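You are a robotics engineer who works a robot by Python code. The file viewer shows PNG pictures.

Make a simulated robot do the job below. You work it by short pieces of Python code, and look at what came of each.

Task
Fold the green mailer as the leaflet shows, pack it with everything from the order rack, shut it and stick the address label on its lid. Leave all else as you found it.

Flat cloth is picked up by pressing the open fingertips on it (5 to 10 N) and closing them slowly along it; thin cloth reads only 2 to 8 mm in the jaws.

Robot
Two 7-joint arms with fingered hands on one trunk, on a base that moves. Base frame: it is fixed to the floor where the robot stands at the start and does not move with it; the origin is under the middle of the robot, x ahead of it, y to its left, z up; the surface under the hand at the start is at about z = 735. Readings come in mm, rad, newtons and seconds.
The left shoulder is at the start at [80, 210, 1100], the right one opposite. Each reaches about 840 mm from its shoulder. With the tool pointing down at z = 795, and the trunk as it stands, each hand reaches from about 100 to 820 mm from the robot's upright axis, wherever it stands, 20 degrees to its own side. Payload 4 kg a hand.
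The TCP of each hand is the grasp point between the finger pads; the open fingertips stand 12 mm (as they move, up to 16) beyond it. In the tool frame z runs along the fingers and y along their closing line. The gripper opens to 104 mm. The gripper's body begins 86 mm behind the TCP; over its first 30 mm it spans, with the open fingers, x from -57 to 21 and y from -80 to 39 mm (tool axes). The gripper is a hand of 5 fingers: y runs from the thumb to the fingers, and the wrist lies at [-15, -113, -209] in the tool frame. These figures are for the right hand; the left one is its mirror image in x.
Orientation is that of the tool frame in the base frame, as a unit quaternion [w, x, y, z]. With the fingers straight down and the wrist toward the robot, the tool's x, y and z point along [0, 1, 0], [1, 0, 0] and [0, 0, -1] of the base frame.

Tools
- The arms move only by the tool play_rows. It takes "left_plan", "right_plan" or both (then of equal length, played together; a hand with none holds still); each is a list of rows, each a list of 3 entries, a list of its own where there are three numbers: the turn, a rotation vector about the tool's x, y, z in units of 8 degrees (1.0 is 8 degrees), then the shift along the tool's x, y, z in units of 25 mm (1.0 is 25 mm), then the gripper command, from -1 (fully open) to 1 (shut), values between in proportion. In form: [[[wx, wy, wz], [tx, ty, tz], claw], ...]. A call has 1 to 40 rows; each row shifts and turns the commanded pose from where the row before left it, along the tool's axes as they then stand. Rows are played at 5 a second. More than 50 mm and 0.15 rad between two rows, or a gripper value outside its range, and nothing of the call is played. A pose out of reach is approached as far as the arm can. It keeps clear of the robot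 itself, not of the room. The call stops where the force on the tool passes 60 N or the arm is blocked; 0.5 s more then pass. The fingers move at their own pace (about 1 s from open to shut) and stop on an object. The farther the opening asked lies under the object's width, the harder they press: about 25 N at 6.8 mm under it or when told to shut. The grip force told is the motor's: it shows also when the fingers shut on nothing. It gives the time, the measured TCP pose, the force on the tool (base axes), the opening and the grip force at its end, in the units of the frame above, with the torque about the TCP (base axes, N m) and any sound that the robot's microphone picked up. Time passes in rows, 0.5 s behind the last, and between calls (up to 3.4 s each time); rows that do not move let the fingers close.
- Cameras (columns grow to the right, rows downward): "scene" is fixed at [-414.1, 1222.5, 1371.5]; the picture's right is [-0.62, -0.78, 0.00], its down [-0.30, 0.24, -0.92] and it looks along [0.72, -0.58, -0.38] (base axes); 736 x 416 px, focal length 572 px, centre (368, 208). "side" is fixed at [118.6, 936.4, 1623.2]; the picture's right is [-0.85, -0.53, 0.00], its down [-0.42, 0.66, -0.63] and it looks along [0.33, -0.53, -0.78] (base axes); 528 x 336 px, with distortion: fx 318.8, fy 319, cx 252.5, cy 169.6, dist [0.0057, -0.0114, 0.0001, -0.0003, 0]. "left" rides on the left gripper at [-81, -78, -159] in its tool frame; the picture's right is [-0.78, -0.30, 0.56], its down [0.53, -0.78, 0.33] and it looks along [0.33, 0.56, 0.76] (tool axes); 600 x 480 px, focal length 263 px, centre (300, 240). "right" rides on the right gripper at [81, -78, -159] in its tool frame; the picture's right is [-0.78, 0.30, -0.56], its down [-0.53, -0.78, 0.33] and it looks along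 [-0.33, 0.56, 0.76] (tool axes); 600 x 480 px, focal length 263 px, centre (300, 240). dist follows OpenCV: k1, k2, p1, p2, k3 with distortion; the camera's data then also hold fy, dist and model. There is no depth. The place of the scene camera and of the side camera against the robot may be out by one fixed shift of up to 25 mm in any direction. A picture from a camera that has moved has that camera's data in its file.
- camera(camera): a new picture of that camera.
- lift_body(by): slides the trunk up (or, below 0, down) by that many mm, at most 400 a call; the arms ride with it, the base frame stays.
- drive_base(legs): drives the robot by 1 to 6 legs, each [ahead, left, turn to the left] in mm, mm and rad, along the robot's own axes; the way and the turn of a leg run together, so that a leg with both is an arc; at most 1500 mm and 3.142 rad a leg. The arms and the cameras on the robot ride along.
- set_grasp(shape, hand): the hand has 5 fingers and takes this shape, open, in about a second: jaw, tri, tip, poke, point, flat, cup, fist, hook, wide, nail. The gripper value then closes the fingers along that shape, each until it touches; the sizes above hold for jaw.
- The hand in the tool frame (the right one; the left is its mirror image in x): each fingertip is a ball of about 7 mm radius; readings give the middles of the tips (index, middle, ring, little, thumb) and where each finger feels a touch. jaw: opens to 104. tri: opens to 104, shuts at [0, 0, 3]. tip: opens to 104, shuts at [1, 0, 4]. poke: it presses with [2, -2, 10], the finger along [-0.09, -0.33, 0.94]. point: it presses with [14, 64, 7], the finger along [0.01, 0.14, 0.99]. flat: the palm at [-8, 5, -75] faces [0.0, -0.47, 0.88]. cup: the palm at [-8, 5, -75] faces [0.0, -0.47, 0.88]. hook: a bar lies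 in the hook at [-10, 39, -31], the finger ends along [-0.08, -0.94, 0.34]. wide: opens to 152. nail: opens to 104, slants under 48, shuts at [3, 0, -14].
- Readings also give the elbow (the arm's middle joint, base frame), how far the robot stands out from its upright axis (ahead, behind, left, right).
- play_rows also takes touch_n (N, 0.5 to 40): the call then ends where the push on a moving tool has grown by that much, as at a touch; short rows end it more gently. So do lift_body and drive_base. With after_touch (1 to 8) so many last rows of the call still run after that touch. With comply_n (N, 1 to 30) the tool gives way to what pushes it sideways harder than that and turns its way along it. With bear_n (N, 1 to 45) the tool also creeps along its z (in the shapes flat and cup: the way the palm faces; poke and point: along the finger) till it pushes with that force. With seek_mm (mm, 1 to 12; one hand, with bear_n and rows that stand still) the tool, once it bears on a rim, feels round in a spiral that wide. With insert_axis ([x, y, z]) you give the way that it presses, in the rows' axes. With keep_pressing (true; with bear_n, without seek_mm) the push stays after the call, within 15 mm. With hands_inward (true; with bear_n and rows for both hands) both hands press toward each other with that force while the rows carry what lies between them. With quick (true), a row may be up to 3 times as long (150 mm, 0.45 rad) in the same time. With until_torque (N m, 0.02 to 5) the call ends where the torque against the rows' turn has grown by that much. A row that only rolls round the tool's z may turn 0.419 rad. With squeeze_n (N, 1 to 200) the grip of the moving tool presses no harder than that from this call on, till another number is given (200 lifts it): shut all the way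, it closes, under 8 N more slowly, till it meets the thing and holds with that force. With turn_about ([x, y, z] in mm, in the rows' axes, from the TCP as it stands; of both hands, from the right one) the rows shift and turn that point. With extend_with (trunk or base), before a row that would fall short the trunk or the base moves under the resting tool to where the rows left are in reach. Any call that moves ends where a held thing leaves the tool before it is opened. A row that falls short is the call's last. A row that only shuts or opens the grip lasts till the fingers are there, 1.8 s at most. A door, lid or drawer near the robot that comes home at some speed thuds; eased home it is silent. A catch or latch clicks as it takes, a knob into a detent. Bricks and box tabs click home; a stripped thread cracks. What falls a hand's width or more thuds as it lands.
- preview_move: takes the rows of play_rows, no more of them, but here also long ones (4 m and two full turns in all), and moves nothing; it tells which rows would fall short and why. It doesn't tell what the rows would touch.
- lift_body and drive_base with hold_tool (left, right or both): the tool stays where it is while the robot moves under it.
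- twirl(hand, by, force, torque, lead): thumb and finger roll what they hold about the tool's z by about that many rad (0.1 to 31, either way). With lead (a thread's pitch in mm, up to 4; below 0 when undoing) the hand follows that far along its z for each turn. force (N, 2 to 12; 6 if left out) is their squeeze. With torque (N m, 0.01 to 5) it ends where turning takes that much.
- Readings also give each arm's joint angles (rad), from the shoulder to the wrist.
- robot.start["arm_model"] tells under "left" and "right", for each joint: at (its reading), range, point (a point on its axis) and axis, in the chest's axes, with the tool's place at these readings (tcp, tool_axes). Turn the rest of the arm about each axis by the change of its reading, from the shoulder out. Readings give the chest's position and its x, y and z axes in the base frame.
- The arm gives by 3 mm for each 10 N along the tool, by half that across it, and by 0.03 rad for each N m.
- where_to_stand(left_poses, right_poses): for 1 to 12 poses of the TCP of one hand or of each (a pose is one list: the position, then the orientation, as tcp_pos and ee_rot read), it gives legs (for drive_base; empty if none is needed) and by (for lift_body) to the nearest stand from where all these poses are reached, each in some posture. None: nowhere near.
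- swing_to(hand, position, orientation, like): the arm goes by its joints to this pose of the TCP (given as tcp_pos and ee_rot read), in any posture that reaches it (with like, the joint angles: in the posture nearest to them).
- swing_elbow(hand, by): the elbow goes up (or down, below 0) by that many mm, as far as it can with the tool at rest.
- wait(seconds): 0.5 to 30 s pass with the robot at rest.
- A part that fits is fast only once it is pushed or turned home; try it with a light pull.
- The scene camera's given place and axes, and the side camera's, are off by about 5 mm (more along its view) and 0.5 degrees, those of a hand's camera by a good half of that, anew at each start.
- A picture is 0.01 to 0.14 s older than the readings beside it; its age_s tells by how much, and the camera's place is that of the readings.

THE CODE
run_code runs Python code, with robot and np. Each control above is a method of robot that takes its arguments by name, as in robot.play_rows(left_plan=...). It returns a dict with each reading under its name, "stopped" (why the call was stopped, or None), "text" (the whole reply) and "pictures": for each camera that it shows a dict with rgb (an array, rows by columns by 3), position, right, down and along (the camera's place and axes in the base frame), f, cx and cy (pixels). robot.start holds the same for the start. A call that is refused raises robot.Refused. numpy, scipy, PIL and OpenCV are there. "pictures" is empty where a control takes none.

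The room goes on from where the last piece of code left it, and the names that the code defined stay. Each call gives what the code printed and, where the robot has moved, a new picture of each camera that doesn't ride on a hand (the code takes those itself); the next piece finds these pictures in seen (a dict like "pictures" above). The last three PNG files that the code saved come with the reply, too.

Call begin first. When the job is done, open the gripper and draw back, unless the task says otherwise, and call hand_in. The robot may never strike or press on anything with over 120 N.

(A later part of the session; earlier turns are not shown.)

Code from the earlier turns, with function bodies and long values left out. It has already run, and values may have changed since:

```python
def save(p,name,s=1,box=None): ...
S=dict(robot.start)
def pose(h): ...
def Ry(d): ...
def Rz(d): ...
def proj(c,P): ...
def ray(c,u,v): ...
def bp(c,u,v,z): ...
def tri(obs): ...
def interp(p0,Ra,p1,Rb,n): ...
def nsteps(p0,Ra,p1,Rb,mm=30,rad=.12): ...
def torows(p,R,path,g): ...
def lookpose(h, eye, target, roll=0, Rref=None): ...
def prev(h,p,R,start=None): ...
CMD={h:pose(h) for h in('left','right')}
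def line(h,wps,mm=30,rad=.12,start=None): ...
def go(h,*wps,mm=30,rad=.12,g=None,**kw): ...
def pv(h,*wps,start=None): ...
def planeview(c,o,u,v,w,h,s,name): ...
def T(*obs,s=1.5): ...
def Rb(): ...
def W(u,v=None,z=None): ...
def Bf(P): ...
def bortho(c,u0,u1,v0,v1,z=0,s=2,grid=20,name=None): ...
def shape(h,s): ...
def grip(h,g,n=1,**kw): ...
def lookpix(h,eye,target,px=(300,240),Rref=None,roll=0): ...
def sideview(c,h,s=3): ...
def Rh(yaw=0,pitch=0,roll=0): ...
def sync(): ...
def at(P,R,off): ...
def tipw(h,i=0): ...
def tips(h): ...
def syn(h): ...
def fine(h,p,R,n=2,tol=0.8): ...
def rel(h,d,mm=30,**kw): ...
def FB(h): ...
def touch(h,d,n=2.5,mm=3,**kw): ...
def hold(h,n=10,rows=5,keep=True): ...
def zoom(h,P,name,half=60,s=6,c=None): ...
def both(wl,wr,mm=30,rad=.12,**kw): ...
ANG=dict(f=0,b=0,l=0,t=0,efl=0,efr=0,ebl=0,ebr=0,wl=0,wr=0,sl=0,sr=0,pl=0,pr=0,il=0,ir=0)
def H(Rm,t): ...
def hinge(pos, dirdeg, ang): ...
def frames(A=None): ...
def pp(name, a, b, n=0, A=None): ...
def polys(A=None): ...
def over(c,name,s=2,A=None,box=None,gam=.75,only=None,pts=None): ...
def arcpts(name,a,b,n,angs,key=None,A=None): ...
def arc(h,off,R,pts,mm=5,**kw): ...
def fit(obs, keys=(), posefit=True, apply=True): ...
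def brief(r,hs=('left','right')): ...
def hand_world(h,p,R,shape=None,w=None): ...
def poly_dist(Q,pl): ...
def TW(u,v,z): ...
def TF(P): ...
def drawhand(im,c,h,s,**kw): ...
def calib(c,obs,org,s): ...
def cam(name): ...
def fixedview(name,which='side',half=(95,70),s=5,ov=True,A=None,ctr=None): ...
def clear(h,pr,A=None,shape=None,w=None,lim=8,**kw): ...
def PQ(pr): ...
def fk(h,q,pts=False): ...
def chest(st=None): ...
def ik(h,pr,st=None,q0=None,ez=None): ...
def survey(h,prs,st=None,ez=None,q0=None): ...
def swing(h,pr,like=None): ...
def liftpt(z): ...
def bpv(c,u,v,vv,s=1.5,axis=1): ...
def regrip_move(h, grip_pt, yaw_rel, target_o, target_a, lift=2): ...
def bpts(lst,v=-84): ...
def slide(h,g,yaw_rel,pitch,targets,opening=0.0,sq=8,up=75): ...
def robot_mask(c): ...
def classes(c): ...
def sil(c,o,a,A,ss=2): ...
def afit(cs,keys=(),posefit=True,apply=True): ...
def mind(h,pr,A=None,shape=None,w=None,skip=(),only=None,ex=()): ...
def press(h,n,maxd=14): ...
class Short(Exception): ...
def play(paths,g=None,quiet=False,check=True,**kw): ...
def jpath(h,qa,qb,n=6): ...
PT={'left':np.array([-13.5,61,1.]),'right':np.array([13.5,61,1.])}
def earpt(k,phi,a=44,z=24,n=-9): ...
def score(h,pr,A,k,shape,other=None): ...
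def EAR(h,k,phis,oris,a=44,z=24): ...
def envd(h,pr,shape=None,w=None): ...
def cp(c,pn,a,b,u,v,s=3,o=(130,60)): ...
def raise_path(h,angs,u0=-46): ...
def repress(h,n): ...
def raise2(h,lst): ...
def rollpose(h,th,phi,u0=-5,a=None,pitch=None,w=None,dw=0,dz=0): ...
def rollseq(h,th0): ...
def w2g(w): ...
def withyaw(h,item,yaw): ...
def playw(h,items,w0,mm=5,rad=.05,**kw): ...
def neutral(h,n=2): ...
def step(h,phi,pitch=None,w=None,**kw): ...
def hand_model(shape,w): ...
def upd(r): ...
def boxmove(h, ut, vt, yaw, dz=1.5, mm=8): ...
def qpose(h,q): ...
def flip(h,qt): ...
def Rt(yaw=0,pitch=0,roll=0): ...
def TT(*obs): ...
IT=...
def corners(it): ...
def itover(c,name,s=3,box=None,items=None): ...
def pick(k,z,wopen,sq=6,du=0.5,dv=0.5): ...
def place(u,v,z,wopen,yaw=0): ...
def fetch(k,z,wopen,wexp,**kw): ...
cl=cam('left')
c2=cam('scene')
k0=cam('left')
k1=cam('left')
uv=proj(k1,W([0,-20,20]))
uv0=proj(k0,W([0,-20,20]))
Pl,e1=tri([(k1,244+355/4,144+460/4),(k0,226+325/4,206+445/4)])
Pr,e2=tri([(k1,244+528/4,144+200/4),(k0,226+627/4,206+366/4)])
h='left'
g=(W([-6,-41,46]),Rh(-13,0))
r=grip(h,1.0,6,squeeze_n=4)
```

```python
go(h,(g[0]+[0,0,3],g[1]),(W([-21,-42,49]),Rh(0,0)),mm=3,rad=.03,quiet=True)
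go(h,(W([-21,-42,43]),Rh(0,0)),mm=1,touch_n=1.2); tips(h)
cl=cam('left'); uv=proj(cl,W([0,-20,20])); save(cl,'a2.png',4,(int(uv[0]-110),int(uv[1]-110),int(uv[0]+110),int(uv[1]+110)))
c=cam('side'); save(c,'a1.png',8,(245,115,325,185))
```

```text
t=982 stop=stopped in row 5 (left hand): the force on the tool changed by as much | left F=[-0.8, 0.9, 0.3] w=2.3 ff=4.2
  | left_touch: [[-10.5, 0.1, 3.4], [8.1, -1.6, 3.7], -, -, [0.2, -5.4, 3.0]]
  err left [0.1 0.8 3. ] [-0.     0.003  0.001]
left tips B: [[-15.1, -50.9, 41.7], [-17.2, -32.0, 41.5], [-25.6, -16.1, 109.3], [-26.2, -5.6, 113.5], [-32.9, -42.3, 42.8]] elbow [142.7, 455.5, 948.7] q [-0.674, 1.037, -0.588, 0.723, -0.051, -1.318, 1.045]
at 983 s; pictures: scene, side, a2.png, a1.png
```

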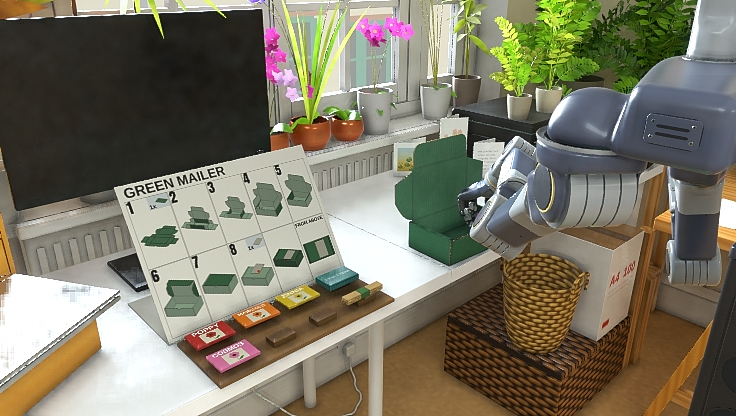

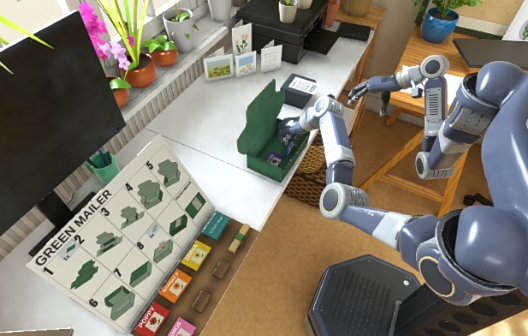

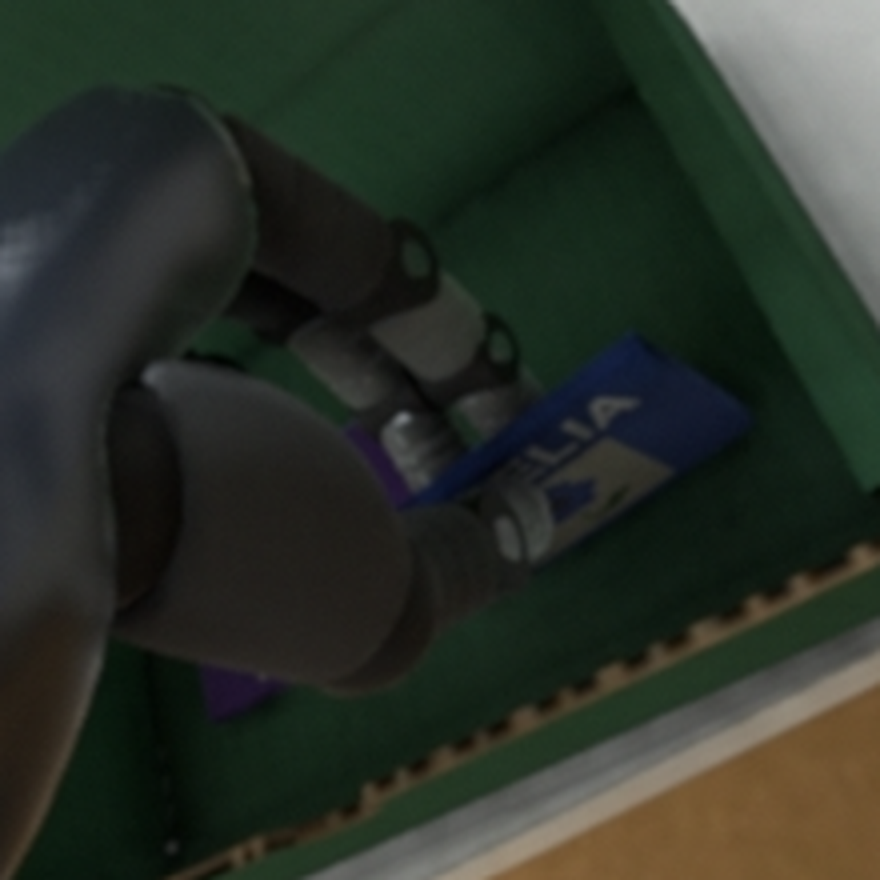

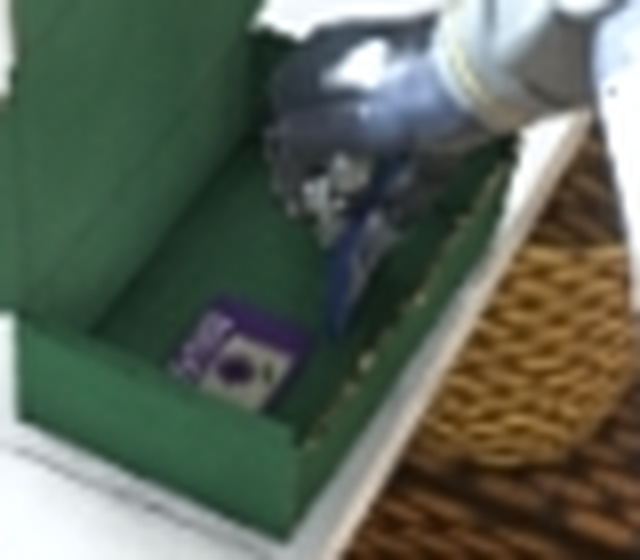

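```python
syn(h)
pts=[([-20,-42,45],8),([-17,-42,44],12),([-13,-42,42],16),([-9,-42,39],20),([-5,-42,35],24),([-1,-42,32],28),([3,-42,31],32),([8,-42,31],36),([12,-42,33],36)]
play({h:[(W(p),Rh(0,0)) for p,w in pts for _ in range(2)]},g={h:[w2g(w) for p,w in pts for _ in range(2)]},squeeze_n=200)
go(h,(W([5,-42,110]),Rh(0,0)),mm=15,quiet=True); go(h,(W([-15,20,110]),Rh(-20,0)),mm=20,quiet=True); upd(robot.wait(seconds=.5))
cl=cam('left'); uv=proj(cl,W([0,-20,20])); save(cl,'a2.png',4,(int(uv[0]-110),int(uv[1]-110),int(uv[0]+110),int(uv[1]+110)))
bortho(cl,-75,75,-115,115,z=7,s=4,grid=10,name='a1.png')
```

```text
t=988 stop= | left F=[0.5, -0.1, 0.1] w=35.9 ff=0.1
  | left_touch: [-, [7.9, 59.5, -32.6], -, -, -]
  err left [-0.   1.3 -0.3] [-0.001  0.001  0.003]
at 992 s; pictures: scene, side, a2.png, a1.png
```

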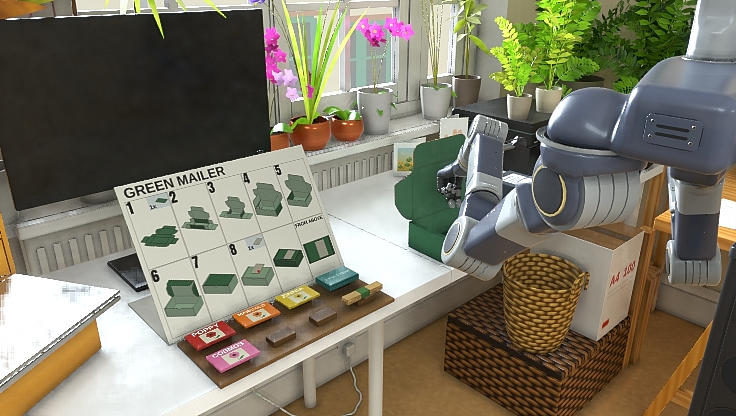

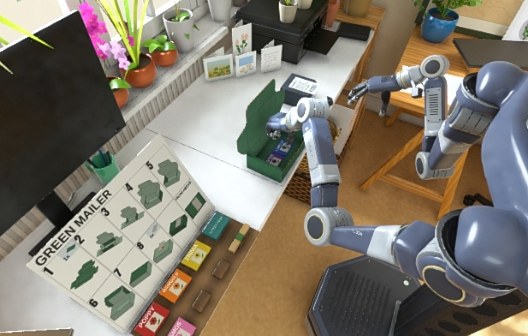

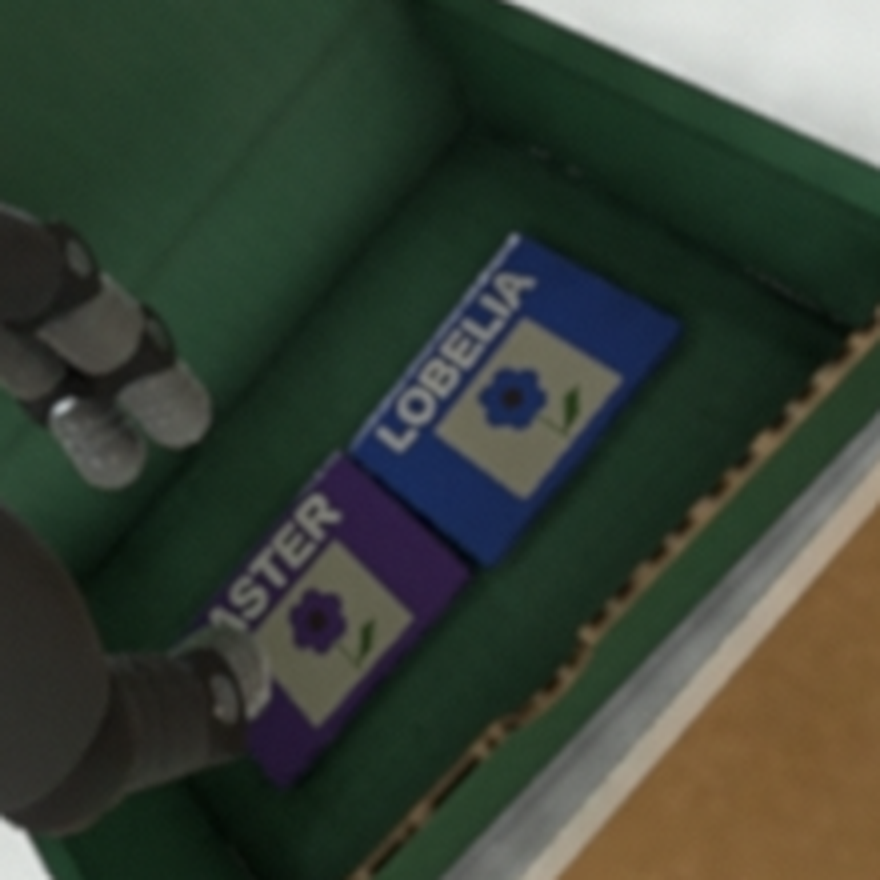

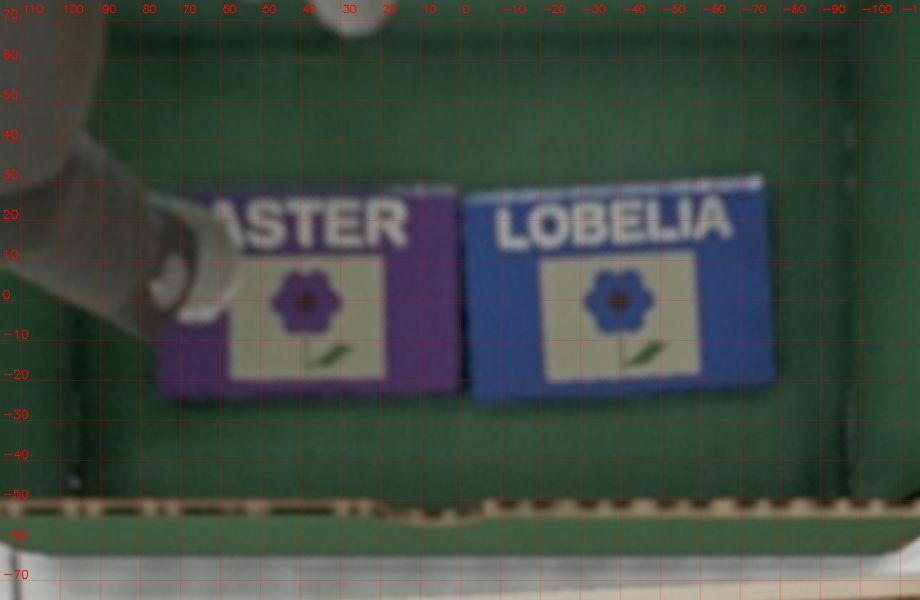

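```python
c=cam('side'); c2=cam('scene'); cr=cam('right')
afit([c,c2,cr,cl],['l'])
fetch('cosmos',25,63,47,sq=5)
r=upd(robot.wait(seconds=4)); brief(r,['left']); print(S['left_fingertips'])
cl=cam('left'); save(cl,'a1.png',3,(200,200,420,400))
```

```text
afit shift [4.5 0.7 0. ] {'l': -0.2} cost 11955->9269
box in table frame [-98.5 -30.9   0. ] yaw 1.4
tips [[-104.8, 623.2, 19.9], [-105.1, 638.8, 19.8], [-182.1, 631.9, 20.2]]
t=1009 stop= | left F=[-0.3, 0.4, -0.3] w=46.9 ff=5.5
  | left_touch: [[-8.4, 24.5, 3.5], [8.6, 24.9, 3.6], -, -, [0.0, -26.1, 3.1]]
t=1012 stop= | left F=[-0.2, 0.4, 0.4] w=45.9 ff=4.9
  | left_touch: [[-7.7, 25.0, 3.9], [8.7, 25.0, 4.3], -, -, [1.2, -26.4, 2.9]]
  err left [ 3.9 -1.5 -0.7] [0. 0. 0.]
t=1016 stop= | left F=[-0.4, -0.5, 0.0] w=46.6 ff=5.0
  | left_touch: [[-8.3, 25.4, 4.0], [9.5, 24.3, 3.9], -, -, [0.3, -26.3, 2.9]]
[[-7.6, 30.0, 3.9], [9.3, 30.4, 4.1], [25.1, -4.9, -64.7], [36.9, -6.5, -70.2], [0.3, -32.1, 3.0]]
at 1016 s; pictures: scene, side, a1.png
```

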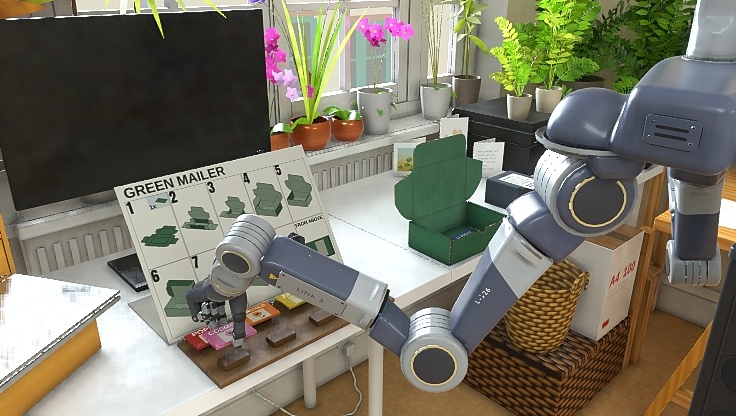

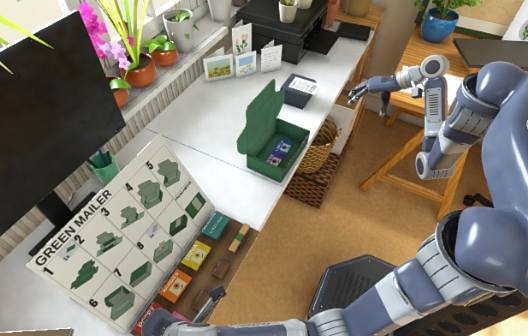

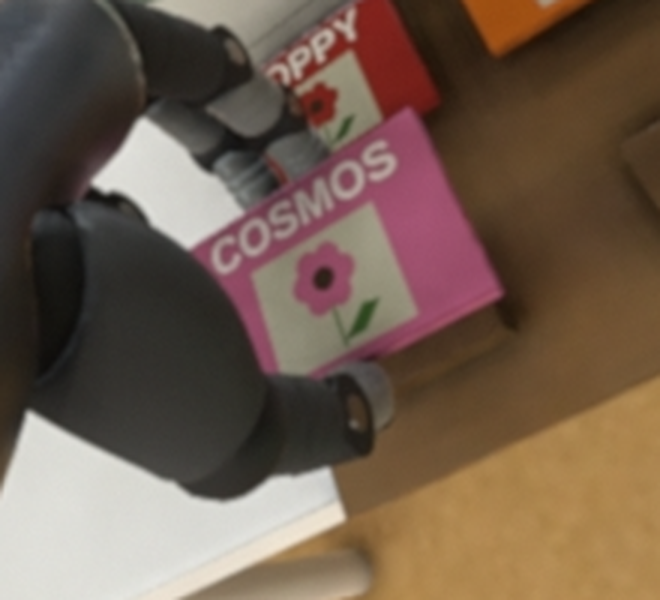

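```python
def place(u,v,z,wopen,yaw=0):
    h='left'; syn(h); R=Rh(yaw,0); p=W([u,v,0]); t=TF(CMD[h][0]); w0=S[h+'_width']
    go(h,(TW(max(t[0],-130),t[1],110),Rt()),(p+[0,0,110],R),mm=22,quiet=True); fine(h,p+[0,0,100],R)
    r=go(h,(p+[0,0,z+12],R),mm=8,touch_n=2,quiet=True)
    if r['stopped'] or abs(S[h+'_width']-w0)>4: raise Short('early stop')
    fine(h,p+[0,0,z+12],R,n=1)
    r=go(h,(p+[0,0,z-8],R),mm=1.5,touch_n=1.5,quiet=True)
    print('set down at',np.round(Bf(pose(h)[0]),1),'w',S[h+'_width']); w=S[h+'_width']
    if abs(w-w0)>4: raise Short('slipped')
    syn(h); grip(h,w2g(w+5),2); r=grip(h,w2g(wopen),2); brief(r,[h])
    syn(h); rel(h,[0,0,20],mm=6,quiet=True); go(h,(p+[0,0,110],R),mm=20,quiet=True)
place(-4,38,14.5,56)
cl=cam('left'); bortho(cl,-75,75,-115,115,z=10,s=3,grid=10,name='a1.png')
fetch('zinnia',24.5,62,47,sq=5,du=0)
cl=cam('left'); save(cl,'a2.png',3,(200,200,420,400))
```

```text
t=1034 stop=stopped in row 11 (left hand): the force on the tool changed by as muc | left F=[-0.1, 0.0, 0.1] w=46.9 ff=4.4
  | left_touch: [[-7.6, 24.9, 4.1], [9.4, 25.5, 4.7], -, -, [-0.6, -26.3, 3.1]]
  err left [ 0.3 -0.6  7.7] [ 0.006 -0.003  0.004]
set down at [-3.7 37.4 14.2] w 46.9
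t=1036 stop= | left F=[-0.2, 0.1, -0.3] w=56.0 ff=0.1
tips [[-27.7, 426.3, 22.5], [-27.7, 445.2, 21.5], [-104.7, 435.1, 23.6]]
t=1051 stop= | left F=[-0.5, 0.0, 0.0] w=46.3 ff=4.5
  | left_touch: [[-8.8, 23.5, 4.4], [7.9, 24.2, 3.1], -, -, [-0.7, -27.3, 3.2]]
t=1053 stop= | left F=[0.2, 0.5, -0.5] w=46.3 ff=5.0
  | left_touch: [[-9.0, 23.9, 3.9], [8.2, 23.6, 3.9], -, -, [0.4, -26.6, 3.5]]
  err left [-0.3 -1.  -0.4] [-0.001 -0.001  0.   ]
at 1053 s; pictures: scene, side, a1.png, a2.png
```

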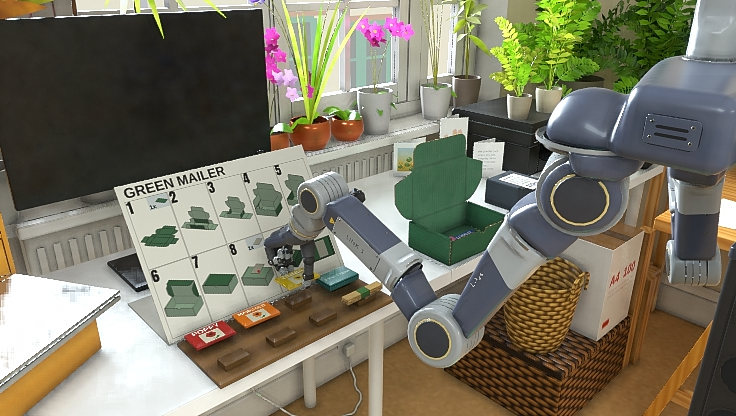

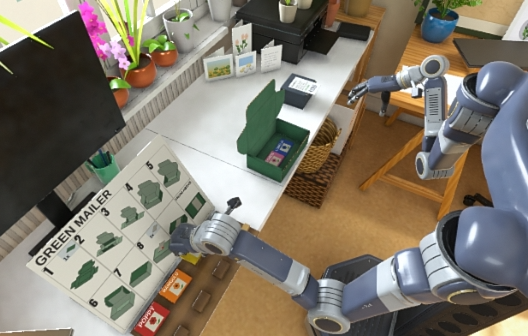

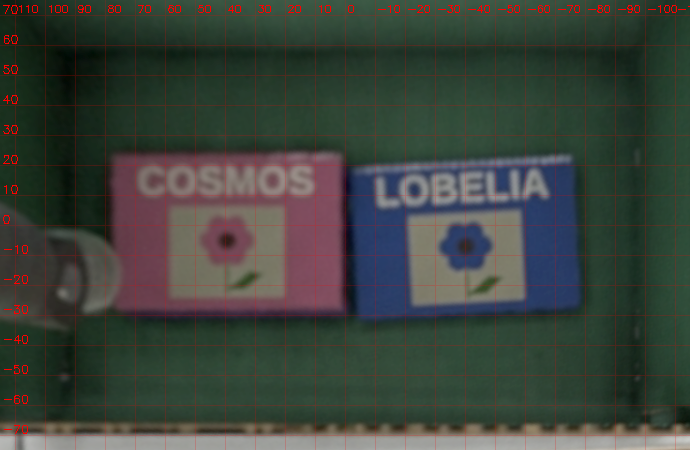

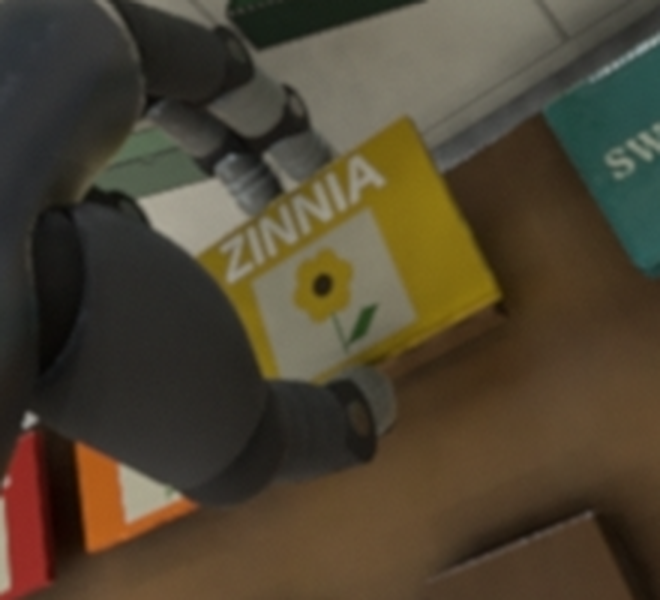

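```python
place(-4,-41,14.5,56)
fetch('marigold',24,62,47,sq=5,du=0)
place(-4,38,19.5,56)
cl=cam('left'); bortho(cl,-75,75,-115,115,z=14,s=3,grid=10,name='a1.png')
```

```text
t=1069 stop=stopped in row 10 (left hand): the force on the tool changed by as muc | left F=[-0.6, -1.0, -0.9] w=46.3 ff=5.5
  | left_touch: [[-8.8, 23.8, 3.8], [9.0, 23.5, 3.1], -, -, [1.5, -26.1, 2.8]]
  err left [-0.5 -0.9  9.2] [ 0.001 -0.001  0.001]
set down at [ -4.5 -41.9  15.7] w 46.3
t=1072 stop= | left F=[0.0, 0.1, -0.1] w=55.1 ff=0.1
tips [[-31.2, 524.9, 20.3], [-29.8, 542.5, 20.3], [-106.9, 534.8, 21.3]]
t=1087 stop= | left F=[0.1, -0.0, -0.4] w=46.3 ff=5.9
  | left_touch: [[-8.5, 24.3, 4.4], [8.4, 24.9, 3.3], -, -, [-0.4, -26.7, 3.3]]
t=1090 stop= | left F=[-0.1, -0.2, -0.8] w=46.3 ff=5.3
  | left_touch: [[-9.2, 24.2, 4.6], [10.1, 25.0, 4.1], -, -, [-1.4, -27.2, 3.5]]
  err left [ 2.   1.2 -1.6] [0. 0. 0.]
t=1103 stop=stopped in row 10 (left hand): the force on the tool changed by as muc | left F=[1.2, 0.4, 0.7] w=45.5 ff=5.7
  | left_touch: [[-8.4, 24.0, 5.1], [9.9, 23.3, 3.9], -, -, [-0.5, -26.0, 2.4]]
  err left [-0.1 -2.  10.2] [-0.001  0.001 -0.004]
set down at [-4.1 36.  21.7] w 45.5
t=1106 stop= | left F=[-0.1, 0.1, -0.1] w=56.8 ff=0.0
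at 1109 s; pictures: scene, side, a1.png
```

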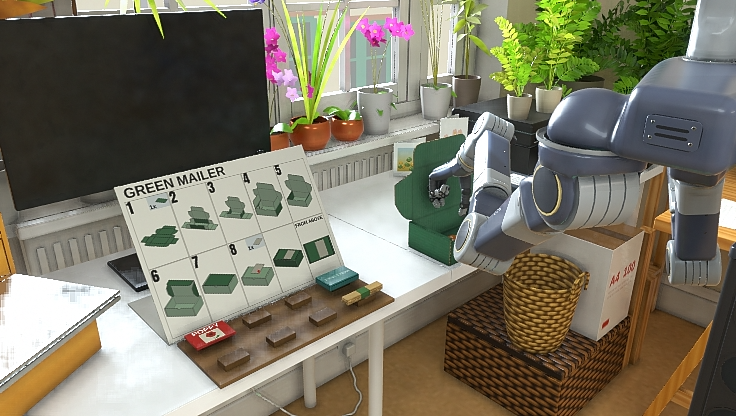

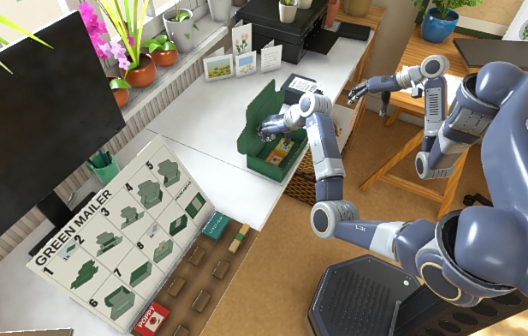

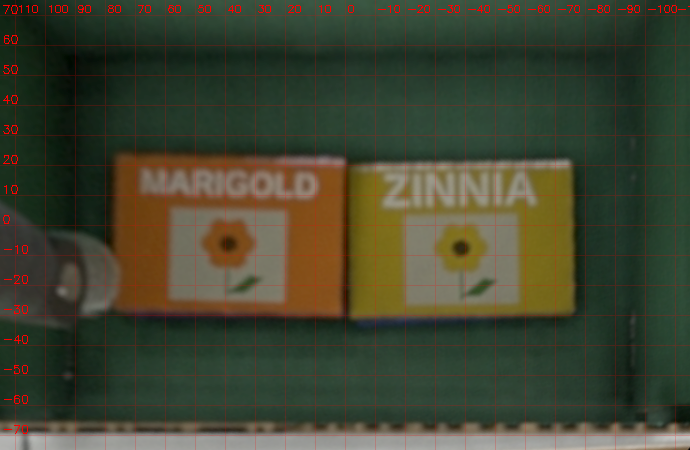

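```python
fetch('poppy',24,62,47,sq=5,du=0)
place(-4,-41,21,56)
cl=cam('left'); bortho(cl,-75,75,-115,115,z=20,s=3,grid=10,name='a1.png')
IT['tin'][0]=-64; IT['tin'][1]=334.5
fetch('tin',28,60,44,sq=9,du=0)
cl=cam('left'); save(cl,'a2.png',3,(200,200,420,400))
```

```text
tips [[-29.7, 621.3, 20.5], [-28.7, 639.7, 20.0], [-105.3, 629.9, 20.5]]
t=1123 stop= | left F=[0.3, 0.3, 0.3] w=45.7 ff=5.4
  | left_touch: [[-9.8, 23.2, 4.4], [8.3, 22.6, 3.5], -, -, [-0.2, -28.0, 2.5]]
t=1125 stop= | left F=[0.5, -0.1, -0.1] w=46.1 ff=5.3
  | left_touch: [[-8.7, 22.9, 4.1], [8.4, 22.8, 2.8], -, -, [0.2, -28.0, 2.7]]
  err left [-0.3 -0.2  0.6] [0.001 0.001 0.001]
t=1142 stop=stopped in row 13 (left hand): the force on the tool changed by as muc | left F=[0.3, 0.5, 0.7] w=45.8 ff=5.3
  | left_touch: [[-8.4, 22.4, 5.4], [8.3, 23.2, 3.2], -, -, [-0.1, -27.5, 3.0]]
  err left [-2.6 -0.   7.3] [0.001 0.001 0.004]
set down at [ -6.6 -41.   20.3] w 45.8
t=1144 stop= | left F=[1.0, -0.7, 0.2] w=55.6 ff=0.0
tips [[-27.9, 325.4, 24.6], [-27.9, 343.4, 24.5], [-102.2, 334.5, 26.1]]
t=1158 stop= | left F=[0.8, -0.2, -0.5] w=46.8 ff=8.7
  | left_touch: [[-8.9, 25.3, 3.6], [9.0, 26.4, 4.1], -, -, [-0.1, -26.0, 2.8]]
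t=1160 stop= | left F=[0.4, 0.3, -0.5] w=46.8 ff=8.8
  | left_touch: [[-8.9, 26.4, 3.9], [9.1, 25.8, 3.9], -, -, [0.4, -26.0, 3.5]]
  err left [ 1.   0.4 -1.1] [0. 0. 0.]
at 1160 s; pictures: scene, side, a1.png, a2.png
```

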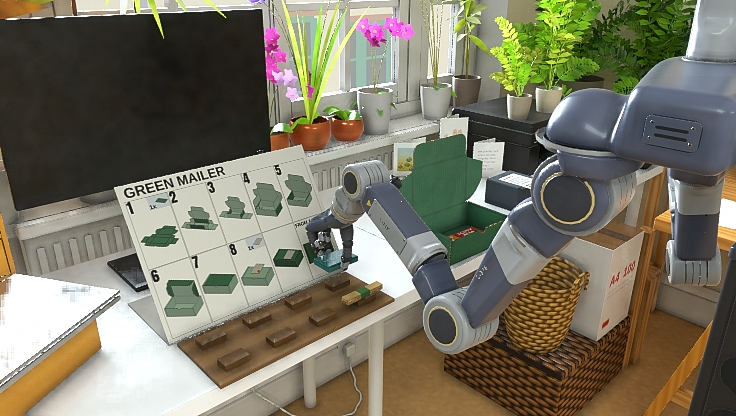

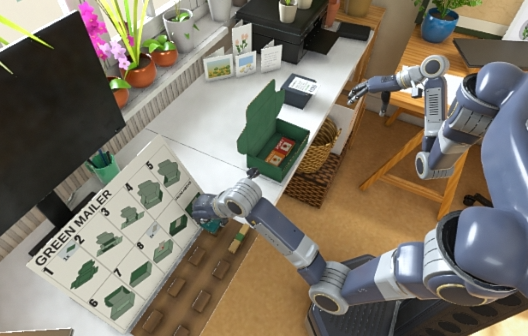

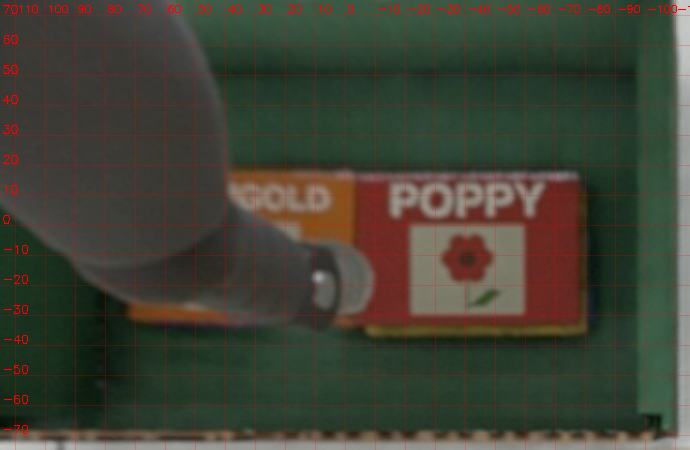

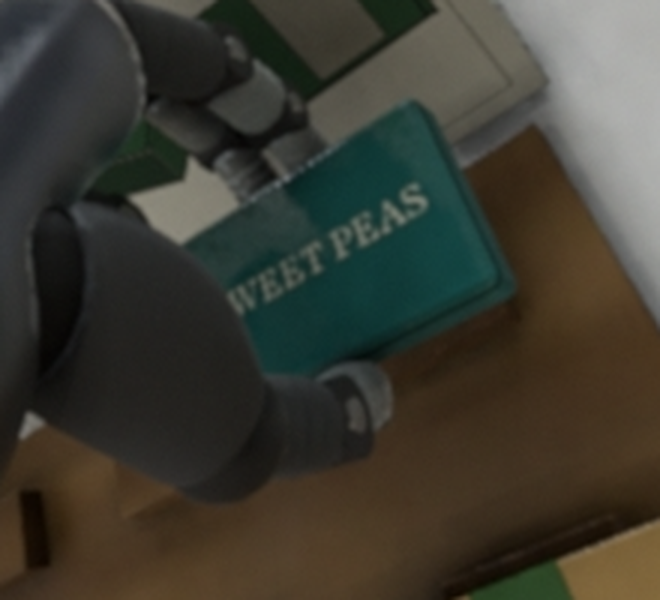

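```python
place(-5,-2,30,58)
cl=cam('left'); bortho(cl,-75,75,-115,115,z=34,s=3,grid=10,name='a1.png')
fetch('bundle',27.5,34,14,sq=7,du=0,dv=0.5)
cl=cam('left'); save(cl,'a2.png',3,(200,200,420,400))
```

```text
t=1175 stop=stopped in row 13 (left hand): the force on the tool changed by as muc | left F=[0.0, 1.1, -0.6] w=46.6 ff=9.0
  | left_touch: [[-9.0, 26.0, 3.5], [9.0, 26.1, 4.0], -, -, [0.1, -26.3, 2.6]]
  err left [-0.3 -0.   5. ] [0.004 0.001 0.001]
set down at [-5.3 -2.  27. ] w 46.6
t=1177 stop= | left F=[-0.5, -0.3, -0.3] w=57.4 ff=0.0
tips [[-120.9, 328.0, 22.5], [-121.4, 346.2, 21.7], [-170.4, 337.0, 23.2]]
t=1192 stop= | left F=[1.7, 1.2, 3.4] w=15.7 ff=6.3
  | left_touch: [[-9.4, 7.3, 5.8], [7.1, 7.7, 6.5], -, -, [-0.3, -13.3, 3.5]]
t=1194 stop= | left F=[0.2, 0.2, -0.3] w=14.8 ff=7.2
  | left_touch: [[-9.4, 5.1, 4.1], [8.3, 5.8, 3.8], -, -, [0.0, -11.6, 2.2]]
  err left [-1.  -1.4 -2.7] [-0.001  0.001  0.   ]
at 1194 s; pictures: scene, side, a1.png, a2.png
```

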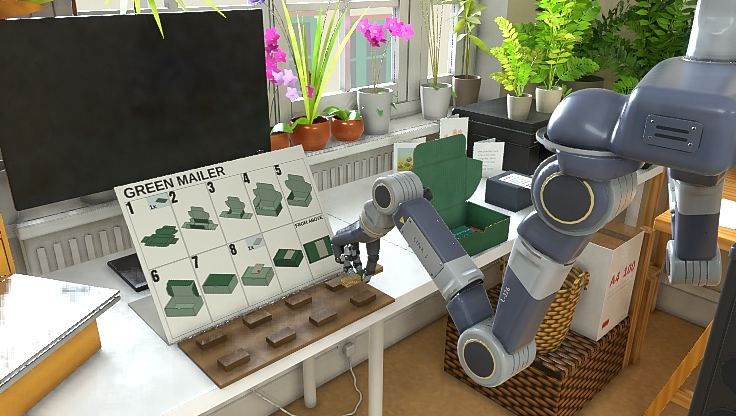

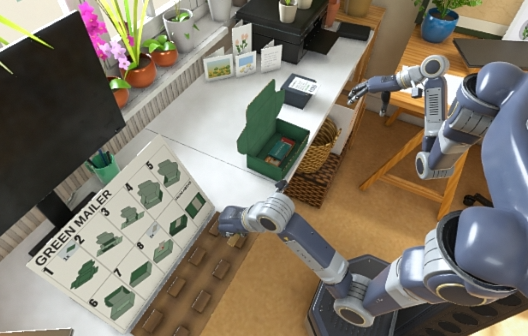

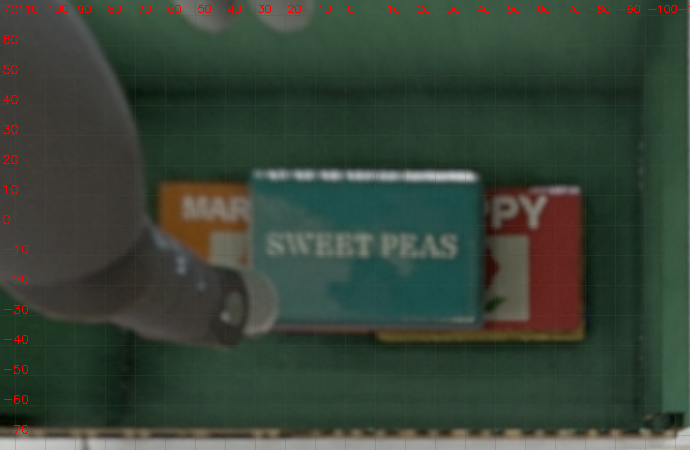

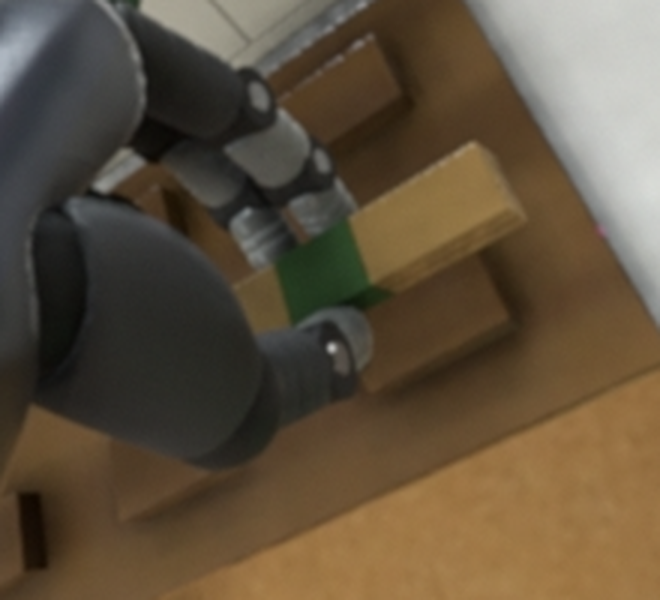

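```python
place(-4,-2,42,27)
go('left',(W([-20,45,115]),Rh(-25,0)),mm=20,quiet=True); upd(robot.wait(seconds=.5))
cl=cam('left'); c=cam('side'); c2=cam('scene'); cr=cam('right')
afit([c,c2,cr,cl],['l','t','wl','wr'])
over(cl,'a1.png',1.6); save(c2,'a2.png',3,(170,120,540,400)); print(ANG)
```

```text
t=1207 stop=stopped in row 11 (left hand): the force on the tool changed by as muc | left F=[-0.6, 0.2, -0.1] w=12.4 ff=6.6
  | left_touch: [[-9.2, 5.4, 4.5], [8.0, 6.0, 3.4], -, -, [0.0, -12.1, 3.8]]
  err left [0.2 0.9 8.5] [ 0.004 -0.004 -0.007]
set down at [-3.8 -1.1 42.5] w 12.4
t=1209 stop= | left F=[0.6, -0.4, 0.3] w=26.7 ff=0.0
afit shift [0. 0. 0.] {'l': -0.2, 't': 13.5, 'wl': -0.1, 'wr': 7.6} cost 7436->6625
box in table frame [-98.5 -30.9   0. ] yaw 1.4
{'f': 89, 'b': 88.0, 'l': -0.15000000000000013, 't': 13.5, 'efl': 90, 'efr': 90, 'ebl': 90, 'ebr': 90, 'wl': -0.10000000000000031, 'wr': 7.599999999999999, 'sl': 90, 'sr': 90, 'pl': 90, 'pr': 90, 'il': 90, 'ir': 90}
at 1214 s; pictures: scene, side, a1.png, a2.png
```

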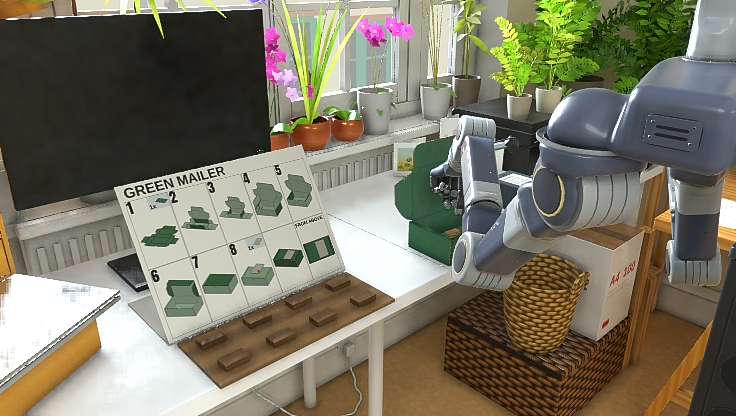

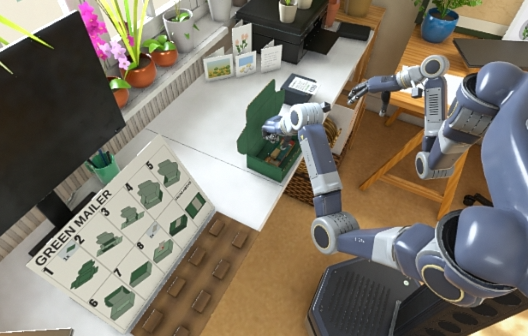

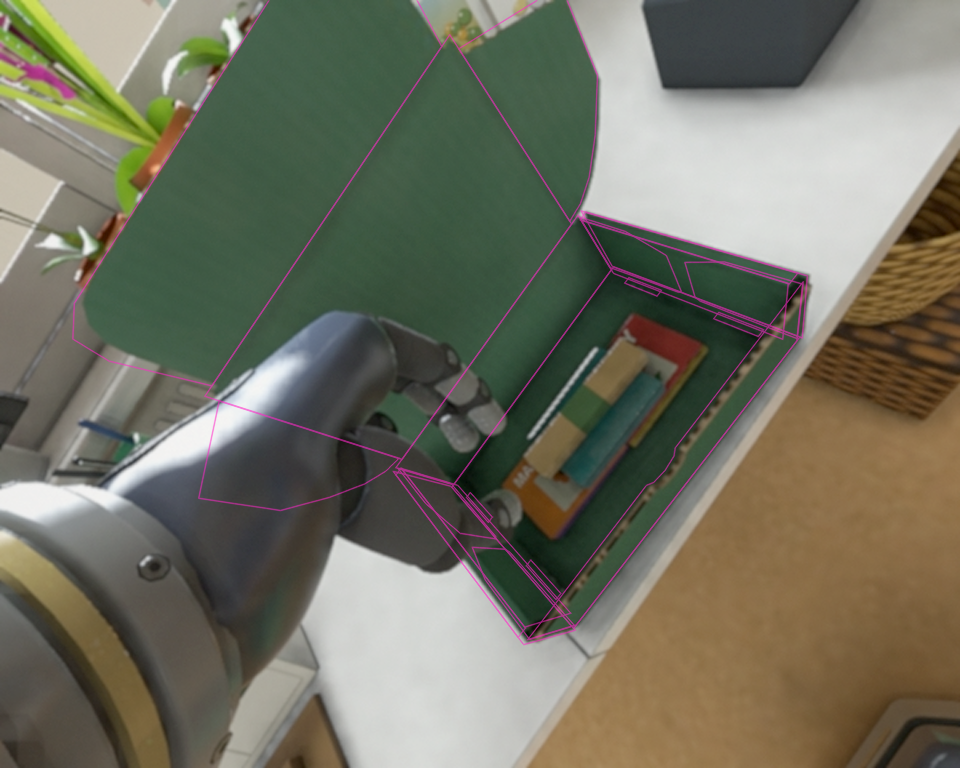

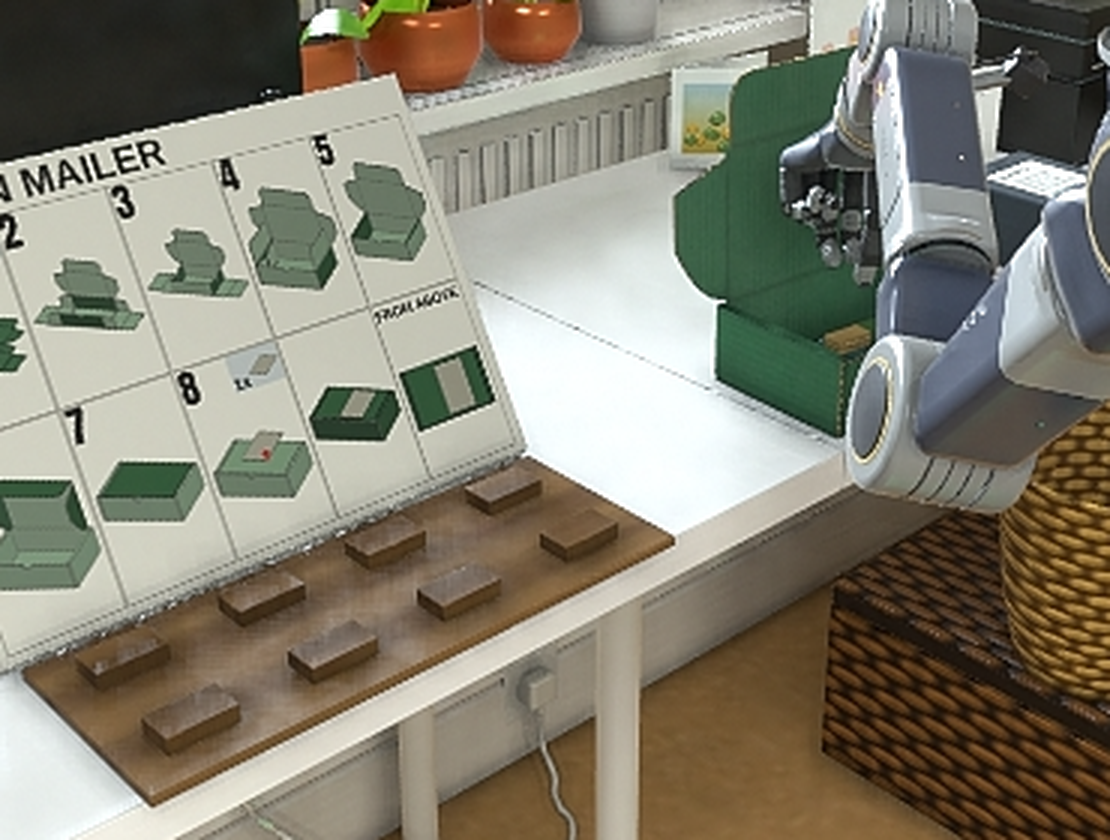

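```python
go('left',(W([-90,120,150]),Rh(-30,5)),(W([-130,220,170]),Rh(-40,15)),quiet=True)
upd(robot.wait(seconds=.5))
cl=cam('left'); c=cam('side'); c2=cam('scene'); cr=cam('right')
ANG['t']=2
afit([c,c2,cr,cl],['l','t','wl','wr','b'])
over(cl,'a1.png',1.6); over(c2,'a2.png',4,None,(370,110,580,300)); over(cr,'a3.png',1.6); print(ANG)
def wingpose(h,th,yaw,pitch,x=42,a=84):
    n='l' if h=='left' else 'r'; s=1 if h=='left' else -1
    return at(W(pp('w'+n,x,-s*a,-8.5,{'w'+n:th})),Rh(-s*yaw,pitch),PT[h])
def lidpinch(h,v,a=121):
    s=1 if h=='right' else -1
    return at(W(pp('l',a,v,0)),Rh(s*6,0),[0,0,3.5])
hp=lidpinch('right',35)
print(Bf(hp[0]),clear('right',hp,None,'jaw',24,lim=10),'|',clear('right',hp,None,'jaw',2,lim=10))
WS=[(-12,90,25),(0,90,25),(30,88,28),(60,84,34),(90,78,40),(110,75,43),(122,72,45)]
for th,y,p in WS:
    pr=wingpose('left',th,y,p); print(th,np.round(Bf(pr[0]+pr[1]@PT['left'])),clear('left',pr,{'wl':max(th,0)},'point',lim=30,other=(*hp,'jaw',2)))
```

```text
afit shift [-0.8 -0.7  0.8] {'l': -0.8, 't': -1.4, 'wl': -1.5, 'wr': 8.3, 'b': 88.0} cost 5622->5377
box in table frame [-99.3 -31.6   0. ] yaw 2.1
{'f': 89, 'b': 88.0, 'l': -0.8500000000000001, 't': -1.35, 'efl': 90, 'efr': 90, 'ebl': 90, 'ebr': 90, 'wl': -1.5000000000000002, 'wr': 8.299999999999999, 'sl': 90, 'sr': 90, 'pl': 90, 'pr': 90, 'il': 90, 'ir': 90}
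[ 74.98475352  35.         190.31074219] l/index:10 | l/index:-1 t/index:-0
-12 [ 90. 137. 149.] wl/index:7
0 [ 82. 140. 149.] wl/index:-1
30 [ 60. 139. 151.] wl/index:1
60 [ 41. 126. 151.] wl/index:2
90 [ 31. 106. 152.] wl/index:2
110 [ 31.  92. 152.] wl/index:1
122 [ 33.  83. 152.] wl/index:1
at 1219 s; pictures: scene, side, a1.png, a2.png, a3.png
```

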